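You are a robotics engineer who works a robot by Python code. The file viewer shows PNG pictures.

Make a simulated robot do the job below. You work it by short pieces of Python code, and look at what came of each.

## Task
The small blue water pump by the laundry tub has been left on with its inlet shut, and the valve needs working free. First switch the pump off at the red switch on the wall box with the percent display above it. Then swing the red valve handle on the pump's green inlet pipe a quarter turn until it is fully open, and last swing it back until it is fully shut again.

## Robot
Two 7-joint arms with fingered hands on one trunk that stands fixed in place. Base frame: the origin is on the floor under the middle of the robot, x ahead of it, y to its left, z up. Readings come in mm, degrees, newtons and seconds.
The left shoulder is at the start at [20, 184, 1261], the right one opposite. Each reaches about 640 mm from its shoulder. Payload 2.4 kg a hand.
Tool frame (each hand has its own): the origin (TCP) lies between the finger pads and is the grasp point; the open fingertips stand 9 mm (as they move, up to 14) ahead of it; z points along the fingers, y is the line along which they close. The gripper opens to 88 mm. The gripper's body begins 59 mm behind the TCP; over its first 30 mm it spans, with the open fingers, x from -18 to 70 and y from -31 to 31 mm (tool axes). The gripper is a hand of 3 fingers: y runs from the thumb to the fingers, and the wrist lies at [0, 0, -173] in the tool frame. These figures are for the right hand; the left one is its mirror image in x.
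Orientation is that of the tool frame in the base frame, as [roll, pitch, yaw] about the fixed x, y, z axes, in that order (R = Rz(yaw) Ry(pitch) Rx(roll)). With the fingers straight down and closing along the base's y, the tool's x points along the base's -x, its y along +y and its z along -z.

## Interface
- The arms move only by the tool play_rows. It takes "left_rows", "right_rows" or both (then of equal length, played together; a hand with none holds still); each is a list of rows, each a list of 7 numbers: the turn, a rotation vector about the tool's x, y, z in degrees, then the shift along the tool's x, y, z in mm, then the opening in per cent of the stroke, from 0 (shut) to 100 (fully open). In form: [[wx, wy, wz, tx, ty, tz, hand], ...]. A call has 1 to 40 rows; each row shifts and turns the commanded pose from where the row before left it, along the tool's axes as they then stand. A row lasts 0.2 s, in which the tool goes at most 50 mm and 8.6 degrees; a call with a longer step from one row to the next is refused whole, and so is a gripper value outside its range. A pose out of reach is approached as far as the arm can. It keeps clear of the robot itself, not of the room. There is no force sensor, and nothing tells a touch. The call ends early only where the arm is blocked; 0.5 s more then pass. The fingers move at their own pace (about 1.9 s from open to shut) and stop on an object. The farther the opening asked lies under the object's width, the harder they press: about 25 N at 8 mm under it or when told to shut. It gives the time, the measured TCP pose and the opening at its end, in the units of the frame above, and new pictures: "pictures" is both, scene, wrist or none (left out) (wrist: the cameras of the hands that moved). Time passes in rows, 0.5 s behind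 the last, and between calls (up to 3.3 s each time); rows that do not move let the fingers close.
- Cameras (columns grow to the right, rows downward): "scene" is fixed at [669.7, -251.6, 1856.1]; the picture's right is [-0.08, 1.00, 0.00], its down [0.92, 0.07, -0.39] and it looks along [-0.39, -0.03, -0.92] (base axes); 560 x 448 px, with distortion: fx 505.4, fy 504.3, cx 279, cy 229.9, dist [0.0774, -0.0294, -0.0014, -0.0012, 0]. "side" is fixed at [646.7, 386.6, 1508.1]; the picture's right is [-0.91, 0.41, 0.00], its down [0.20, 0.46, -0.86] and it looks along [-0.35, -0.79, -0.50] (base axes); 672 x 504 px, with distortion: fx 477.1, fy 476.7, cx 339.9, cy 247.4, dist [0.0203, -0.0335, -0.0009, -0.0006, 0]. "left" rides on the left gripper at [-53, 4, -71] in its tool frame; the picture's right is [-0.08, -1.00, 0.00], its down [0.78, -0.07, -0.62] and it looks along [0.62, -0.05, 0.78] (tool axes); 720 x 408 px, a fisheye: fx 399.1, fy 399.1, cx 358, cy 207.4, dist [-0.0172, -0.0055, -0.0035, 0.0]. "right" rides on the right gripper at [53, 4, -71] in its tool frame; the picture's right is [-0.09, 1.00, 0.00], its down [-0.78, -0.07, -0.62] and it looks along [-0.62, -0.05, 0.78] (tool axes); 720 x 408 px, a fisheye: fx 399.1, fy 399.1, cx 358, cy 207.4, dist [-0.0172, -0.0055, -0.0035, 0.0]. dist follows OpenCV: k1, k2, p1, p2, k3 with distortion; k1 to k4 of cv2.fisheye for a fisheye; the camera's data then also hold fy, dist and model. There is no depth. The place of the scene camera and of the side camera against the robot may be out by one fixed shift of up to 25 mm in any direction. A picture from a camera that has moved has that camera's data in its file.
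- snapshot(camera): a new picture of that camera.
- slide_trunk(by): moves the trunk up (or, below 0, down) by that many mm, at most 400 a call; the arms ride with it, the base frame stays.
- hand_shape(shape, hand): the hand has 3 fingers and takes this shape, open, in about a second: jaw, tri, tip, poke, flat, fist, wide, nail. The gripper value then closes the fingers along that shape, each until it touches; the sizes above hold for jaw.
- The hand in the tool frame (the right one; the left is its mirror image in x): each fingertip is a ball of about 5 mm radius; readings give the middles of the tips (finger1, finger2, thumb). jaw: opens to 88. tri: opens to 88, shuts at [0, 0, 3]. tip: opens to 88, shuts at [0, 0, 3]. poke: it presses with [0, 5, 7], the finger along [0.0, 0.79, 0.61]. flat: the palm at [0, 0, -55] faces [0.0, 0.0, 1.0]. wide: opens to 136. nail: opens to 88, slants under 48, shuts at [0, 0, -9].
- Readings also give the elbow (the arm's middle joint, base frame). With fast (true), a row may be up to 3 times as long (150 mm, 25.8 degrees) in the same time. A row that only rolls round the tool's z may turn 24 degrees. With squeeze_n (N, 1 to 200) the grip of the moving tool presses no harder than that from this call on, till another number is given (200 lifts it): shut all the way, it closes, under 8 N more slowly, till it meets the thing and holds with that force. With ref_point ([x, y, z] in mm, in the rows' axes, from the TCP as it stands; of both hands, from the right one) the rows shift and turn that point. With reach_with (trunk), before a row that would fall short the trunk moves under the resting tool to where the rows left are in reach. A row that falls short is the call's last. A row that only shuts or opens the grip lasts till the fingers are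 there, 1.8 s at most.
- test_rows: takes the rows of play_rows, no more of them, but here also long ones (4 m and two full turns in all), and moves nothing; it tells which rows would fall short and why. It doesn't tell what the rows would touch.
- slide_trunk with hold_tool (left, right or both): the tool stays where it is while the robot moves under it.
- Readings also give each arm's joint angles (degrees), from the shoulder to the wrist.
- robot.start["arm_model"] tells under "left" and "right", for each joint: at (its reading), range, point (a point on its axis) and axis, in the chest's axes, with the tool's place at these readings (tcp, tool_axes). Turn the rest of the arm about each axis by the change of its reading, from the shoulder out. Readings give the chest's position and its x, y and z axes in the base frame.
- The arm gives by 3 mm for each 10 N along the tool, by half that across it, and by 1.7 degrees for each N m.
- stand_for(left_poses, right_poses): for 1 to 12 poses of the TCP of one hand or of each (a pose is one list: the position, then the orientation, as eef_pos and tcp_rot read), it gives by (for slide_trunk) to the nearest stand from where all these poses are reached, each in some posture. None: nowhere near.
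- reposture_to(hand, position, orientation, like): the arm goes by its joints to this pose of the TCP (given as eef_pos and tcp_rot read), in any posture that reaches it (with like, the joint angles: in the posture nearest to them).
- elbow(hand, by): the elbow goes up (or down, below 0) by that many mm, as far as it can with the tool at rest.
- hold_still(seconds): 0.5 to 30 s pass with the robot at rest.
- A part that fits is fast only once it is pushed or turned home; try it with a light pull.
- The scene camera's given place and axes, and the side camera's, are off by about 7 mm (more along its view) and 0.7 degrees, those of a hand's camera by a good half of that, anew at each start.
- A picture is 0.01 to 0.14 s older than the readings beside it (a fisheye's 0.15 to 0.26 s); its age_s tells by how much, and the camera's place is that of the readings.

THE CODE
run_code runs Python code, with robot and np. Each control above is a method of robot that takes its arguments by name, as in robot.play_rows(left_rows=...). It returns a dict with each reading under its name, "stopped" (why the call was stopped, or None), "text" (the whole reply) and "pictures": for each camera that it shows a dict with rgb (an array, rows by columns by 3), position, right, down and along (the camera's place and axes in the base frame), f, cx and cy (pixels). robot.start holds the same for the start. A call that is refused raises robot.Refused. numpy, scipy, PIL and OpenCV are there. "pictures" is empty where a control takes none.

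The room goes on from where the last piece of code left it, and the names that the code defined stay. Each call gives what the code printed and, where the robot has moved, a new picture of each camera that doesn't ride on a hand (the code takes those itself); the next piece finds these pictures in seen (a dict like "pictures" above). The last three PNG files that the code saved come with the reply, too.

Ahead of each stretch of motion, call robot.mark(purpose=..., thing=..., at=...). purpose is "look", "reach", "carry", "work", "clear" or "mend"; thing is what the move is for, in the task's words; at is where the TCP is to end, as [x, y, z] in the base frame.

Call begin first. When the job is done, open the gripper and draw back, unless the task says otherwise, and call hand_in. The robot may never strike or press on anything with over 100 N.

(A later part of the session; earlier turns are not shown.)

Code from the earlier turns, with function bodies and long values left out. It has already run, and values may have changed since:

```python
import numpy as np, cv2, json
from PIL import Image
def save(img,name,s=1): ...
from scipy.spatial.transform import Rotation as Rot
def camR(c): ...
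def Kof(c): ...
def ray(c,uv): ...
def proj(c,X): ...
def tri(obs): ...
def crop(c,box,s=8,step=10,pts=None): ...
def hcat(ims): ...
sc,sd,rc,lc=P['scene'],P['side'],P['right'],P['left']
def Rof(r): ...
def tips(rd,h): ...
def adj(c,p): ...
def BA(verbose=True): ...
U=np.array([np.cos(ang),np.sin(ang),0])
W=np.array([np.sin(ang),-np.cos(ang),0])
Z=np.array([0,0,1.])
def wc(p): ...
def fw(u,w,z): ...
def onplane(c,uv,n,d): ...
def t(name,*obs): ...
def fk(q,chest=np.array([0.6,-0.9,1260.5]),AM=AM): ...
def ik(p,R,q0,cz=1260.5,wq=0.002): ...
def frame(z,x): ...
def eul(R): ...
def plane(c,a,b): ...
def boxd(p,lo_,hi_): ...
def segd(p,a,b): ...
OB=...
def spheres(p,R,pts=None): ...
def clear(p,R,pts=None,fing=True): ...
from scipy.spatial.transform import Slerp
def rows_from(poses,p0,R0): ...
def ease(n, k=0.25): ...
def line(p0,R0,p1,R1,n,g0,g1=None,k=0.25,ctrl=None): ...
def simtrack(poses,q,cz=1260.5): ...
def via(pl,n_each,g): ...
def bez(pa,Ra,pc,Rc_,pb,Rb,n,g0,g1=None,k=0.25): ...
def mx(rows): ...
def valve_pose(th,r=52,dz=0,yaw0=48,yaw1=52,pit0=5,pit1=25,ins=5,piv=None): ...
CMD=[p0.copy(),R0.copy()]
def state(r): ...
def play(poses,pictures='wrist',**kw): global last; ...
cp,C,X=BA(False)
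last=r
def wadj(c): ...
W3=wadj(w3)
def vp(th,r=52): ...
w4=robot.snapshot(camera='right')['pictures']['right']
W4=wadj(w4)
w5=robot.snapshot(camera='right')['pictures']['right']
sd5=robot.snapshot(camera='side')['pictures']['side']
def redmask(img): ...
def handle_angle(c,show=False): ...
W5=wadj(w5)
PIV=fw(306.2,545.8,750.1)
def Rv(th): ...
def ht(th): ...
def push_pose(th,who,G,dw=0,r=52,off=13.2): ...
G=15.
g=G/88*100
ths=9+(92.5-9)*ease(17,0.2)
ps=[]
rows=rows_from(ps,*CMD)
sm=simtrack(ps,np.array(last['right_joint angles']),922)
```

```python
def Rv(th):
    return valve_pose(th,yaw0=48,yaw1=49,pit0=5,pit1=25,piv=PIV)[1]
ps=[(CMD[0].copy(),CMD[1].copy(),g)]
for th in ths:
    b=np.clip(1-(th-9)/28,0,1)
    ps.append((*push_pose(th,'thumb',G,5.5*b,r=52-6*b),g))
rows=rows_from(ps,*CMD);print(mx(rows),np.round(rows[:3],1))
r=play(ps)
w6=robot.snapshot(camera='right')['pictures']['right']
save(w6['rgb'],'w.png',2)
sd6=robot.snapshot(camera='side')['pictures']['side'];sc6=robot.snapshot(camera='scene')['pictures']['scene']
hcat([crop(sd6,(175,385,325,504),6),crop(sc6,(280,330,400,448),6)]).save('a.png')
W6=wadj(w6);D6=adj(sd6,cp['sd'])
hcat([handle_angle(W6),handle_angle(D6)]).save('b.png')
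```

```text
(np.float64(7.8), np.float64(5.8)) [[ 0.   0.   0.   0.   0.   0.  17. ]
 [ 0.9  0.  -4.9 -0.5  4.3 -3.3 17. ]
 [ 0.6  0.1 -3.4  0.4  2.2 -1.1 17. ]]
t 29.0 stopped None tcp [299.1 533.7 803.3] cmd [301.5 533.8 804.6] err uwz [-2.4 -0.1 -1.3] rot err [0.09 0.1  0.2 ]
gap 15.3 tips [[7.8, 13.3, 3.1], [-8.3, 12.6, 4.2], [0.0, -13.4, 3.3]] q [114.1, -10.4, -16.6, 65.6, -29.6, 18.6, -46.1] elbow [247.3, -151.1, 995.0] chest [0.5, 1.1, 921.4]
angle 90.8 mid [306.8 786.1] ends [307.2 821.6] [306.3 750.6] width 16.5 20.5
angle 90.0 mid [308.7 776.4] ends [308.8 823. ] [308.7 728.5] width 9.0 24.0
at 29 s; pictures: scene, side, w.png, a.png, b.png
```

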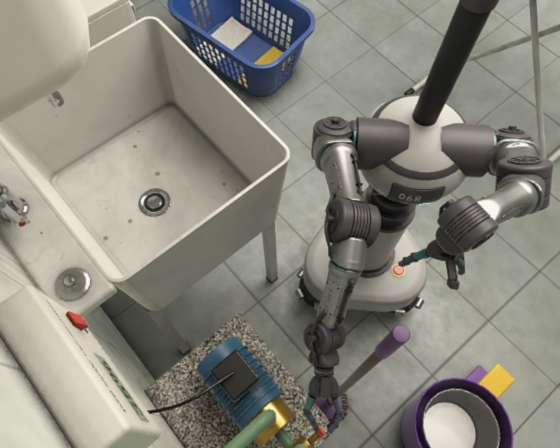

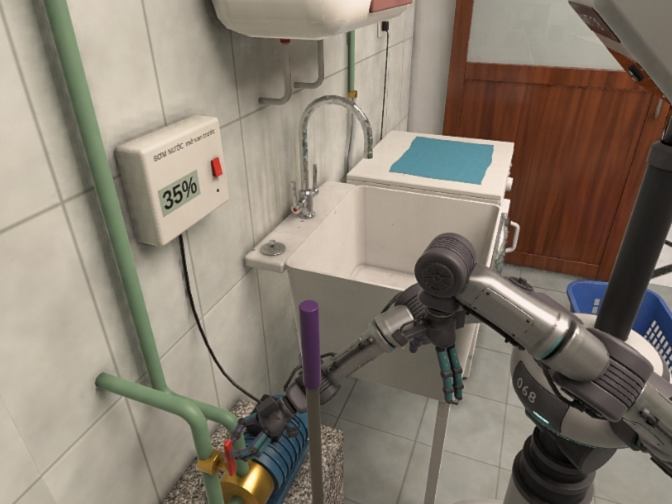

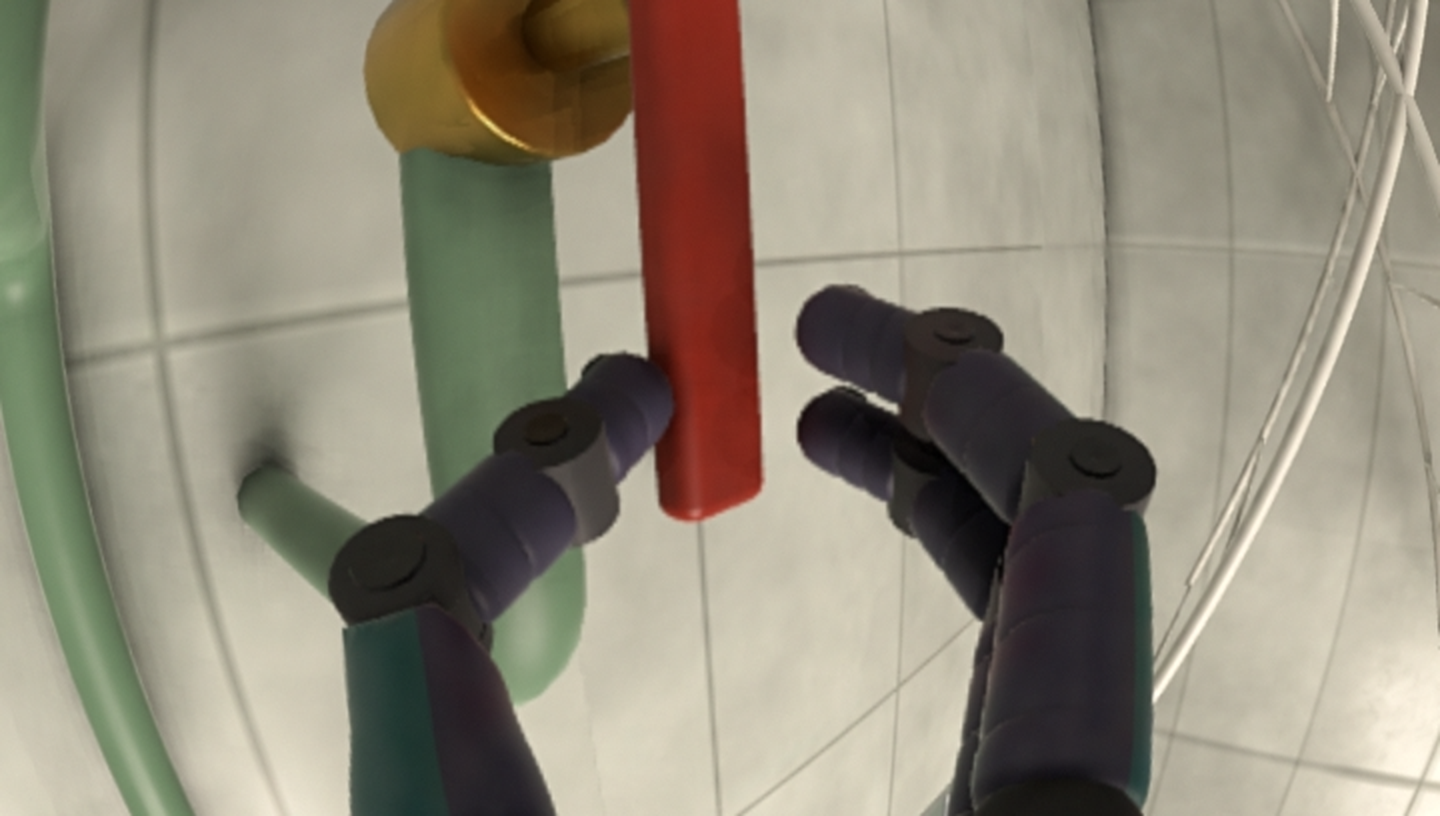

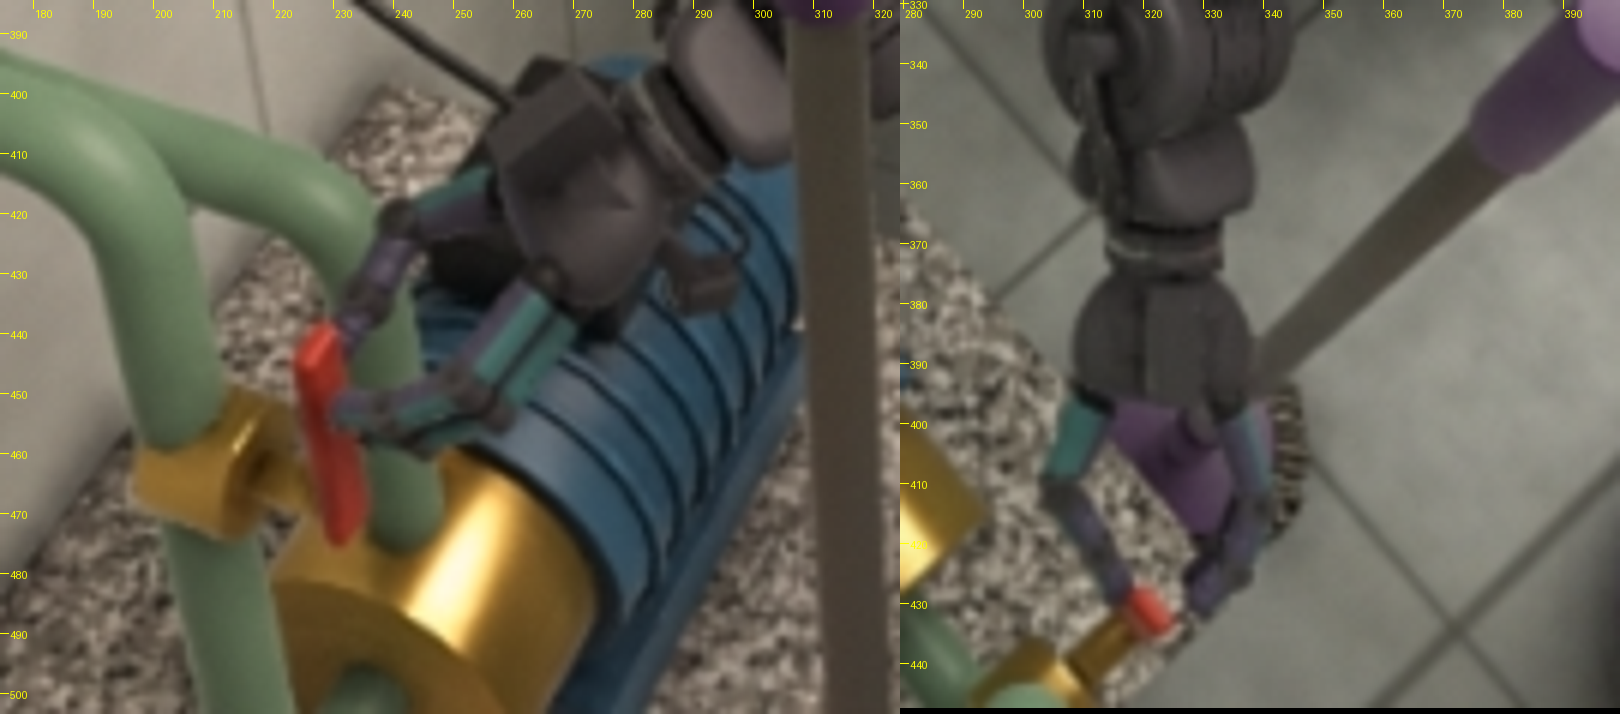

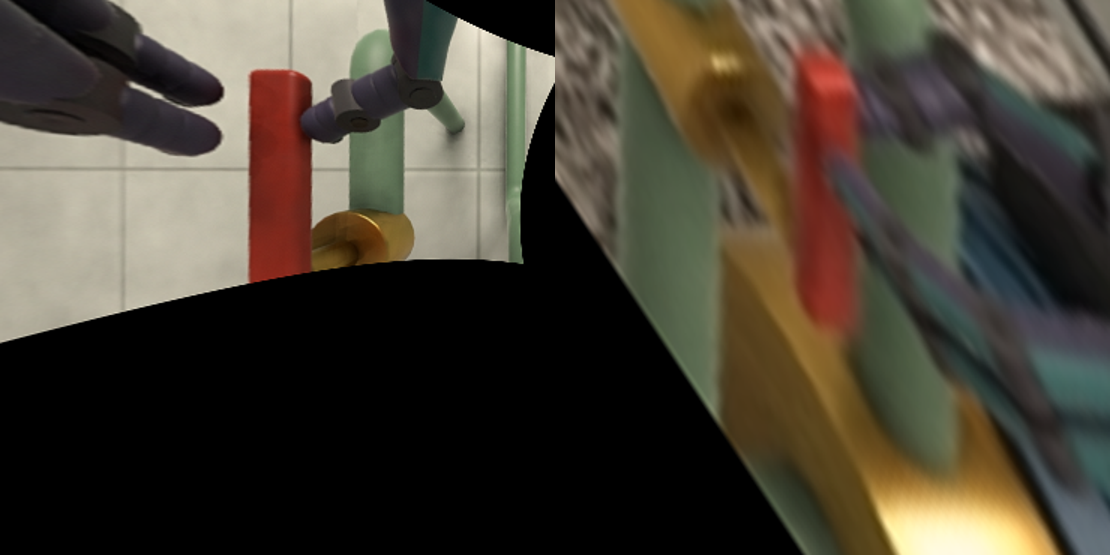

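```python
def hdist(pt,th):
    h,t_=ht(th);d=np.array(pt)-PIV;q=np.array([d@h-30,d@t_,d@W]);b=np.array([42.5,7.75,3.75])-2
    e=np.abs(q)-b;return np.linalg.norm(np.maximum(e,0))+min(e.max(),0)-2
def balls(p,R,G):
    o={}
    for nm,x,sg in [('A',8,1),('B',-8,1),('T',0,-1)]:
        y=G/2+5.4;pts=[((x,sg*y,3.5),5.5),((x,sg*(y+5),-2),5.7),((x,sg*(y+10),-7.5),7.3),((x,sg*(y+17),-17),7),((x,sg*(y+24),-27),8.5)]
        o[nm]=[(p+R@np.array(a),rr) for a,rr in pts]
    return o
def fclear(p,R,G,th):
    b=balls(p-Z*0.9,R,G)
    return {k:round(min(hdist(c,th)-rr for c,rr in v),1) for k,v in b.items()},round(min(min(OB['inlet'](c),OB['outlet'](c))-rr for v in b.values() for c,rr in v))
G2=22.;g2=G2/88*100
pA,RA=push_pose(90,'finger',G2,dw=0.5,r=48,off=14.5)
pS,RS_=CMD
reseat=[]
for s,du,Gs in [(0.12,-3.0,22),(0.45,-2.2,22),(0.8,-0.5,22),(1,0,22)]:
    p=pS+(pA-pS)*s+U*du;R=Slerp([0,1],Rot.from_matrix([RS_,RA]))(s).as_matrix();reseat.append((p,R,g2));print(wc(p),fclear(p,R,Gs,90))
ths2=90-(90+2.8)*ease(18,0.2)
close=[(*push_pose(th,'finger',G2,dw=0.5,r=48),g2) for th in ths2]
sm=simtrack(close,np.array(last['right_joint angles']),922)
for th,(p,R,_),(q,e,pts) in list(zip(ths2,close,sm))[1::2]: print(round(th),wc(p),fclear(p,R,G2,th),round(e,1),{k:v for k,v in clear(p,R,pts,fing=False).items() if v<60})
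rows=rows_from(reseat+close,*CMD);print(mx(rows),robot.test_rows(right_rows=rows)['text'])
```

```text
[299.5 536.8 805. ] ({'A': np.float64(12.3), 'B': np.float64(8.5), 'T': np.float64(2.4)}, 32)
[303.2 544.9 806.1] ({'A': np.float64(4.3), 'B': np.float64(2.7), 'T': np.float64(5.6)}, 24)
[307.9 553.4 807.2] ({'A': np.float64(-0.3), 'B': np.float64(4.2), 'T': np.float64(12.9)}, 14)
[310.2 558.3 807.9] ({'A': np.float64(1.3), 'B': np.float64(5.8), 'T': np.float64(17.7)}, 9)
86 [305.3 558.3 807.9] ({'A': np.float64(0.0), 'B': np.float64(4.9), 'T': np.float64(17.5)}, 10) 0.0 {'mop': 40, 'inlet': 52}
76 [294.5 558.1 806.6] ({'A': np.float64(0.1), 'B': np.float64(6.0), 'T': np.float64(16.6)}, 16) 0.0 {'mop': 50, 'inlet': 59}
63 [281.9 557.6 802.2] ({'A': np.float64(0.1), 'B': np.float64(7.2), 'T': np.float64(15.1)}, 26) 0.0 {'mop': 58}
50 [270.5 556.6 794.7] ({'A': np.float64(0.2), 'B': np.float64(7.7), 'T': np.float64(13.1)}, 26) 0.0 {'mop': 53}
37 [261.  555.1 784.6] ({'A': np.float64(0.2), 'B': np.float64(7.6), 'T': np.float64(10.8)}, 26) 0.0 {'mop': 47, 'outlet': 56}
24 [254.3 552.9 772.5] ({'A': np.float64(0.3), 'B': np.float64(6.9), 'T': np.float64(8.5)}, 32) 0.0 {'mop': 42, 'outlet': 53}
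11 [250.6 550.2 759.5] ({'A': np.float64(0.3), 'B': np.float64(5.8), 'T': np.float64(6.8)}, 39) 0.0 {'mop': 39, 'outlet': 53}
1 [250.  547.7 748.7] ({'A': np.float64(0.4), 'B': np.float64(4.7), 'T': np.float64(6.4)}, 35) 0.0 {'mop': 38, 'outlet': 55}
-3 [250.2 546.4 745.1] ({'A': np.float64(0.4), 'B': np.float64(4.1), 'T': np.float64(6.4)}, 34) 0.0 {'mop': 37, 'outlet': 57}
(np.float64(8.2), np.float64(9.9)) every row is in reach
right fingertips at the last pose, as now bent (base frame): [[565.0, -210.0, 759.0], [566.0, -226.0, 756.0], [563.0, -213.0, 732.0]]
at 29 s; pictures: scene, side
```

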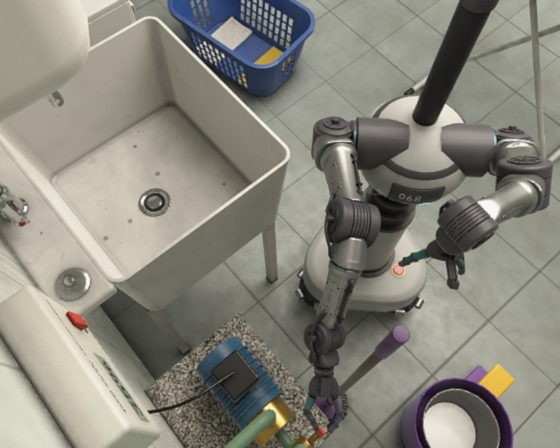

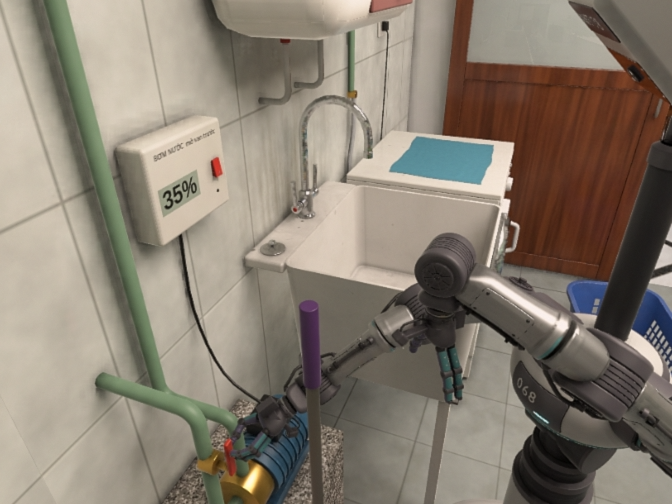

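```python
G2=19.;g2=G2/88*100
pA,RA=push_pose(90,'finger',G2,dw=0.3,r=48,off=14.8)
reseat=[]
for s,du in [(0.12,-2.6),(0.45,-0.3),(0.8,1.8),(1,0)]:
    p=pS+(pA-pS)*s+U*du;R=Slerp([0,1],Rot.from_matrix([RS_,RA]))(s).as_matrix();reseat.append((p,R,g2));print(wc(p),fclear(p,R,G2,90))
ths2=90-(90+2.8)*ease(18,0.2)
close=[(*push_pose(th,'finger',G2,dw=0.3,r=48),g2) for th in ths2]
robot.mark(purpose='work',thing='red valve handle: swing it back shut',at=close[-1][0].round().tolist())
r=play(reseat+close)
w7=robot.snapshot(camera='right')['pictures']['right']
save(w7['rgb'],'w.png',2)
sd7=robot.snapshot(camera='side')['pictures']['side']
hcat([crop(sd,(185,400,305,504),6),crop(sd7,(185,400,305,504),6)]).save('a.png')
W7=wadj(w7)
handle_angle(W7).save('b.png')
```

```text
[300.1 536.6 805. ] ({'A': np.float64(11.3), 'B': np.float64(7.4), 'T': np.float64(0.5)}, 33)
[305.7 544.3 806.1] ({'A': np.float64(4.1), 'B': np.float64(3.4), 'T': np.float64(2.8)}, 24)
[311.2 552.4 807.2] ({'A': np.float64(1.9), 'B': np.float64(6.5), 'T': np.float64(10.7)}, 16)
[311.4 557.  807.9] ({'A': np.float64(1.6), 'B': np.float64(6.1), 'T': np.float64(15.3)}, 11)
t 33.8 stopped None tcp [249.3 546.6 746.6] cmd [250.1 546.5 746.6] err uwz [-0.9  0.1  0. ] rot err [-0.07 -0.3   0.08]
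gap 19.6 tips [[7.5, 14.9, 3.8], [-7.9, 15.4, 4.1], [-0.6, -16.3, 3.6]] q [100.2, 18.0, 17.0, 72.5, -17.5, 52.2, -0.8] elbow [249.9, -251.3, 935.8] chest [0.3, -0.8, 919.7]
angle 1.1 mid [269.7 752. ] ends [234.4 752.6] [307.1 751.3] width 15.0 16.5
at 34 s; pictures: scene, side, w.png, a.png, b.png
```

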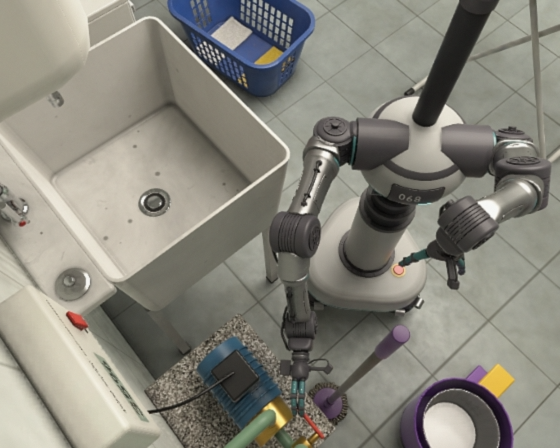

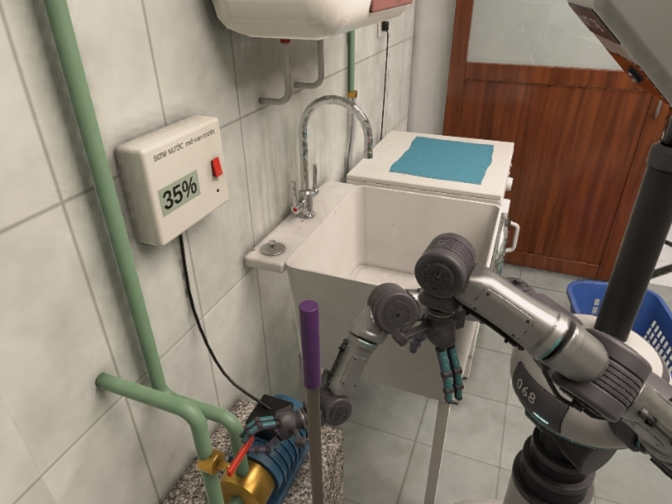

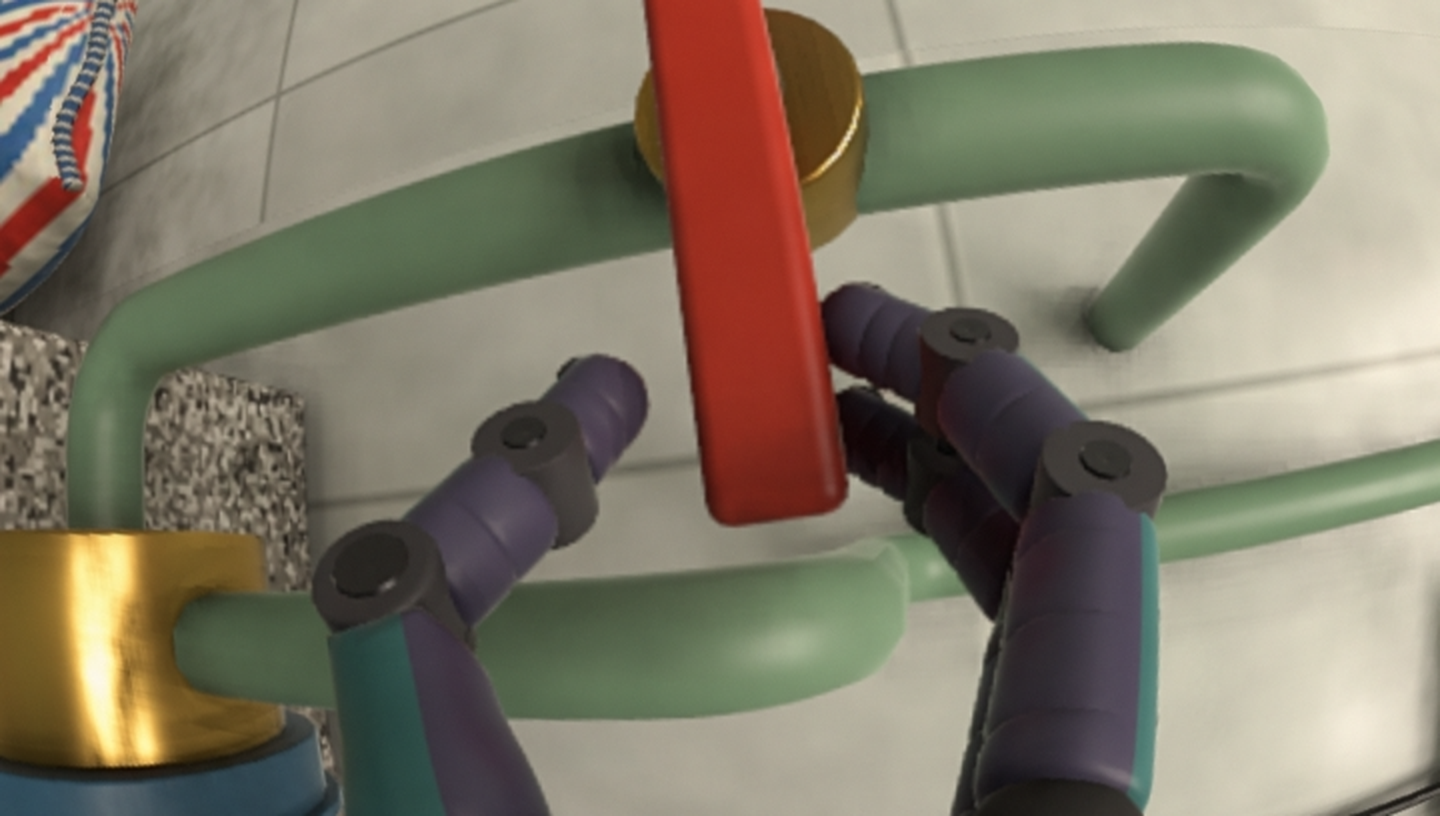

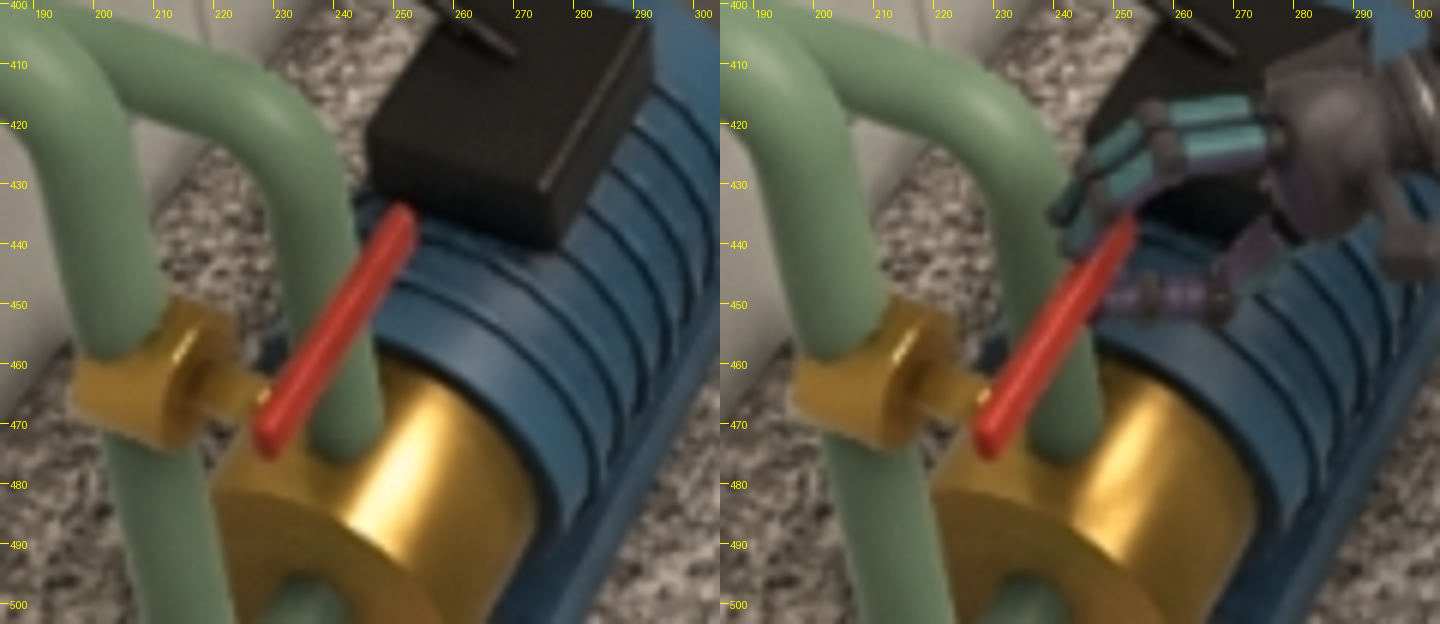

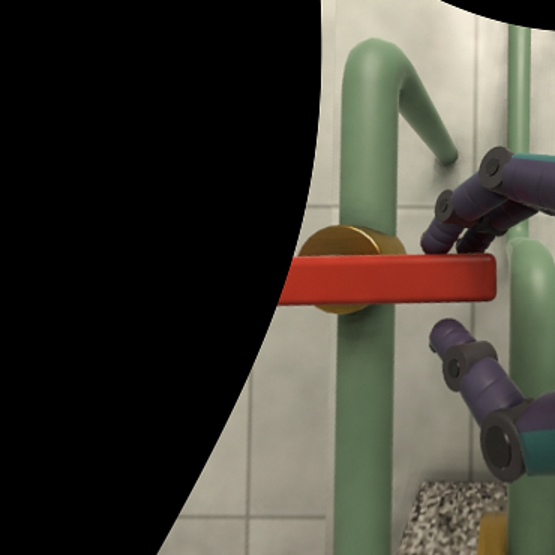

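```python
def pipe_angle(c):
    us,zs=np.meshgrid(np.arange(275,340,.25),np.r_[np.arange(620,715,1.),np.arange(780,840,1.)])
    Pw=us[...,None]*U+zs[...,None]*Z+600*W
    uv=proj(c,Pw.reshape(-1,3)).reshape(*us.shape,2).astype(np.float32)
    im=cv2.remap(c['rgb'],uv[...,0],uv[...,1],cv2.INTER_LINEAR).astype(float)
    m=(im[...,1]>1.09*im[...,0])
    e=np.array([(z[0],u[k].max()) for u,z,k in zip(us,zs,m) if k.sum()>60])
    k=np.polyfit(e[:,0],e[:,1],1);return np.degrees(np.arctan(k[0])).round(2),np.polyval(k,750).round(1),len(e)
for c in (W4,W7):
    handle_angle(c);print('pipe',pipe_angle(c))
def edge(c):
    a=c['rgb'].astype(float);red=np.clip((a[...,0]-a[...,1]*1.3)/40,0,1);out=[]
    for y in range(446,470,3):
        x0=int(252-(y-436)*23/36.5);xs=np.arange(x0-6,x0+7);wt=red[y,xs];out.append((wt@xs/wt.sum()).round(2))
    return np.array(out)
print(edge(sd7)-edge(sd))
```

```text
angle 0.1 mid [274.  750.2] ends [234.5 750.2] [314.5 750.1] width 14.5 16.5
pipe (np.float64(-0.1), np.float64(321.4), 155)
angle 1.1 mid [269.7 752. ] ends [234.4 752.6] [307.1 751.3] width 15.0 16.5
pipe (np.float64(-1.03), np.float64(321.5), 155)
[-0.15  0.13  0.2  -0.09  0.01 -0.1  -0.03  0.02]
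at 34 s; pictures: none, as the robot has not moved
```

```python
pe,Re=CMD[0].copy(),CMD[1].copy()
robot.mark(purpose='work',thing='red valve handle: seat it fully shut',at=(pe-Z*2.5).round().tolist())
r=play([(pe-Z*1.3,Re,g2),(pe-Z*2.6,Re,g2)])
w8=robot.snapshot(camera='right')['pictures']['right'];W8=wadj(w8)
handle_angle(W8).save('b.png');print('pipe',pipe_angle(W8))
sd8=robot.snapshot(camera='side')['pictures']['side'];print(edge(sd8)-edge(sd))
```

```text
t 34.6 stopped None tcp [249.5 547.8 744.7] cmd [250.1 546.5 744. ] err uwz [-0.6  1.3  0.7] rot err [-0.15 -0.21 -0.03]
gap 20.1 tips [[8.6, 16.3, 3.7], [-7.9, 15.4, 4.1], [-0.6, -16.3, 3.6]] q [99.6, 17.9, 17.0, 71.9, -17.8, 52.3, -0.5] elbow [251.7, -248.8, 932.4] chest [0.1, -0.7, 919.8]
angle 0.1 mid [269.8 750.6] ends [235.  750.7] [306.5 750.6] width 15.0 16.5
pipe (np.float64(-0.03), np.float64(322.0), 155)
[0.13 0.41 0.5  0.29 0.22 0.03 0.07 0.03]
at 35 s; pictures: scene, side, b.png
```

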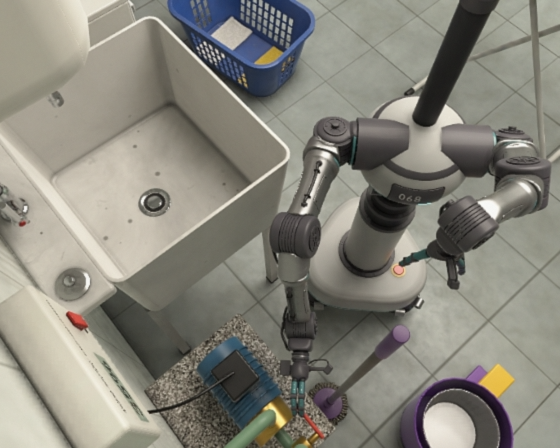

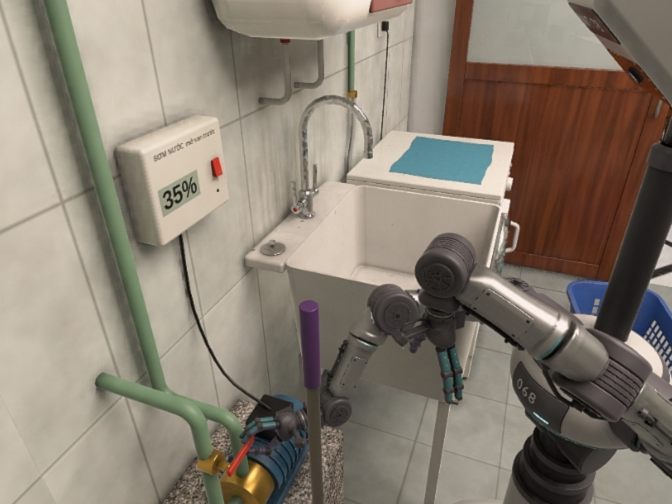

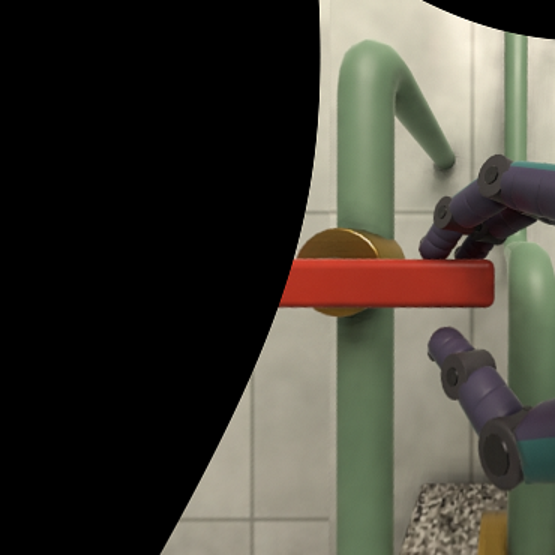

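```python
pq=CMD[0]+Z*4;pend=fw(150,485,785)
robot.mark(purpose='clear',thing='red valve handle',at=pend.round().tolist())
ps=[(CMD[0]+Z*2,CMD[1],40),(pq,CMD[1],55)]+line(pq,CMD[1],pend,CMD[1],10,62,100,k=0.3,ctrl=pq-U*50-W*35)
sm=simtrack(ps,np.array(last['right_joint angles']),920)
cl=[clear(p,R,pts,fing=False) for (p,R,_),(q,e,pts) in zip(ps,sm)]
print({k:min(c[k] for c in cl) for k in cl[0]})
r=play(ps)
w9=robot.snapshot(camera='right')['pictures']['right']
sd9=robot.snapshot(camera='side')['pictures']['side'];sc9=robot.snapshot(camera='scene')['pictures']['scene']
save(w9['rgb'],'w.png',1.5)
hcat([crop(sd,(140,140,330,504),3,40),crop(sd9,(140,140,330,504),3,40)]).save('a.png')
hcat([crop(sc,(250,300,430,448),4,40),crop(sc9,(250,300,430,448),4,40)]).save('b.png')
print(edge(sd9)-edge(sd))
```

```text
{'heater': 339, 'box': 323, 'tub': 59, 'mop': 38, 'pump': 84, 'inlet': 103, 'outlet': 56, 'faucet': 294}
t 37.5 stopped None tcp [149.  485.2 783.8] cmd [150. 485. 785.] err uwz [-1.   0.2 -1.2] rot err [ 0.05 -0.21 -0.03]
gap 72.1 tips [[7.7, 43.5, 4.2], [-7.6, 43.8, 3.5], [-0.1, -43.6, 2.7]] q [121.9, 30.9, 5.8, 116.3, -23.1, 73.1, -7.9] elbow [210.2, -308.0, 1008.0] chest [0.4, -0.8, 919.7]
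[ 0.14  0.06  0.07 -0.01  0.07 -0.09  0.08  0.04]
at 38 s; pictures: scene, side, w.png, a.png, b.png
```

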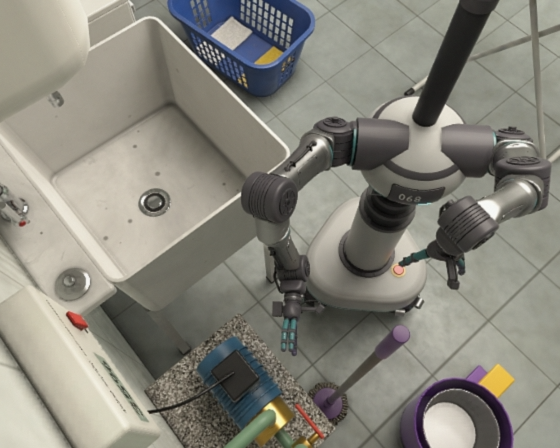

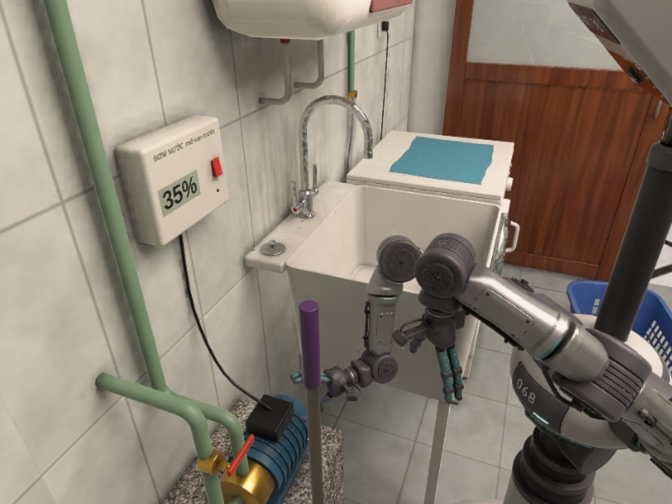

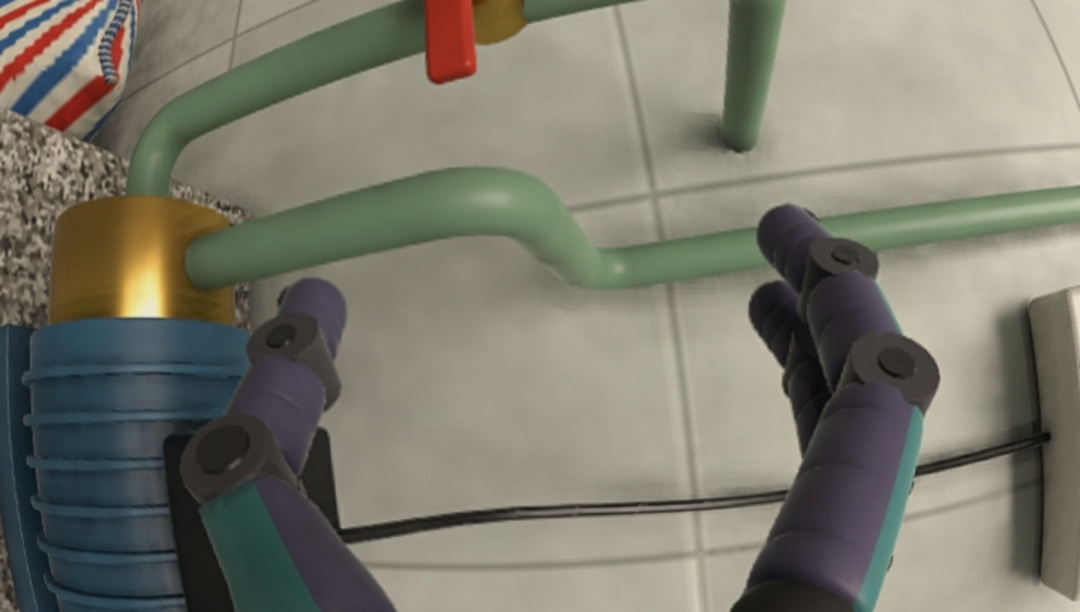

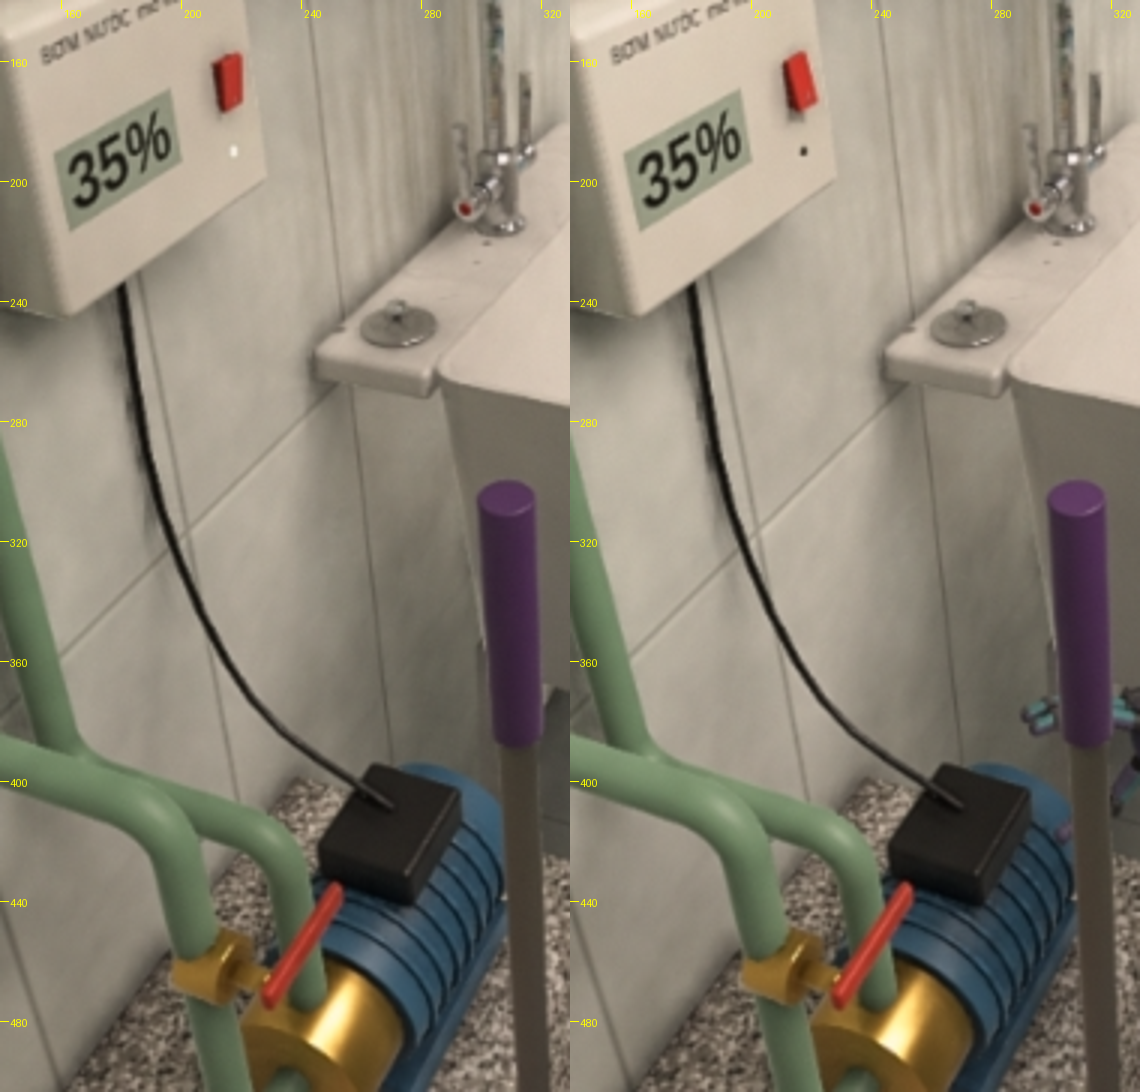

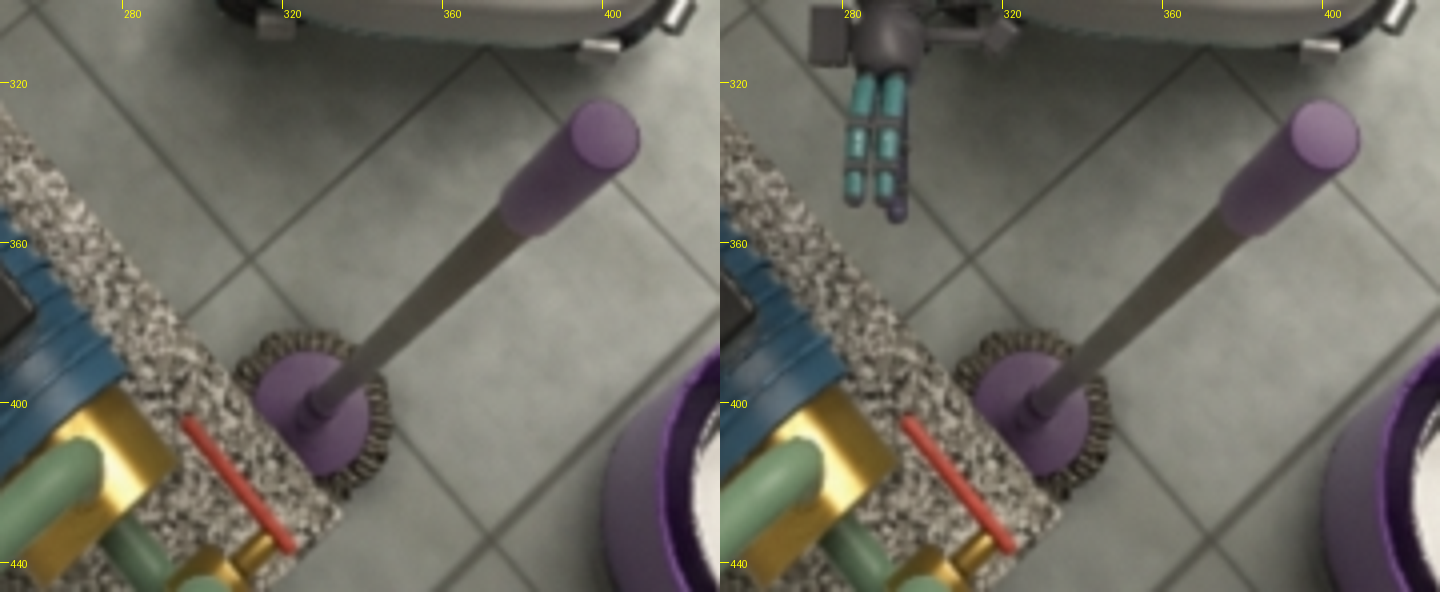

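Request:
hand_in()

```text
Handed in.
```

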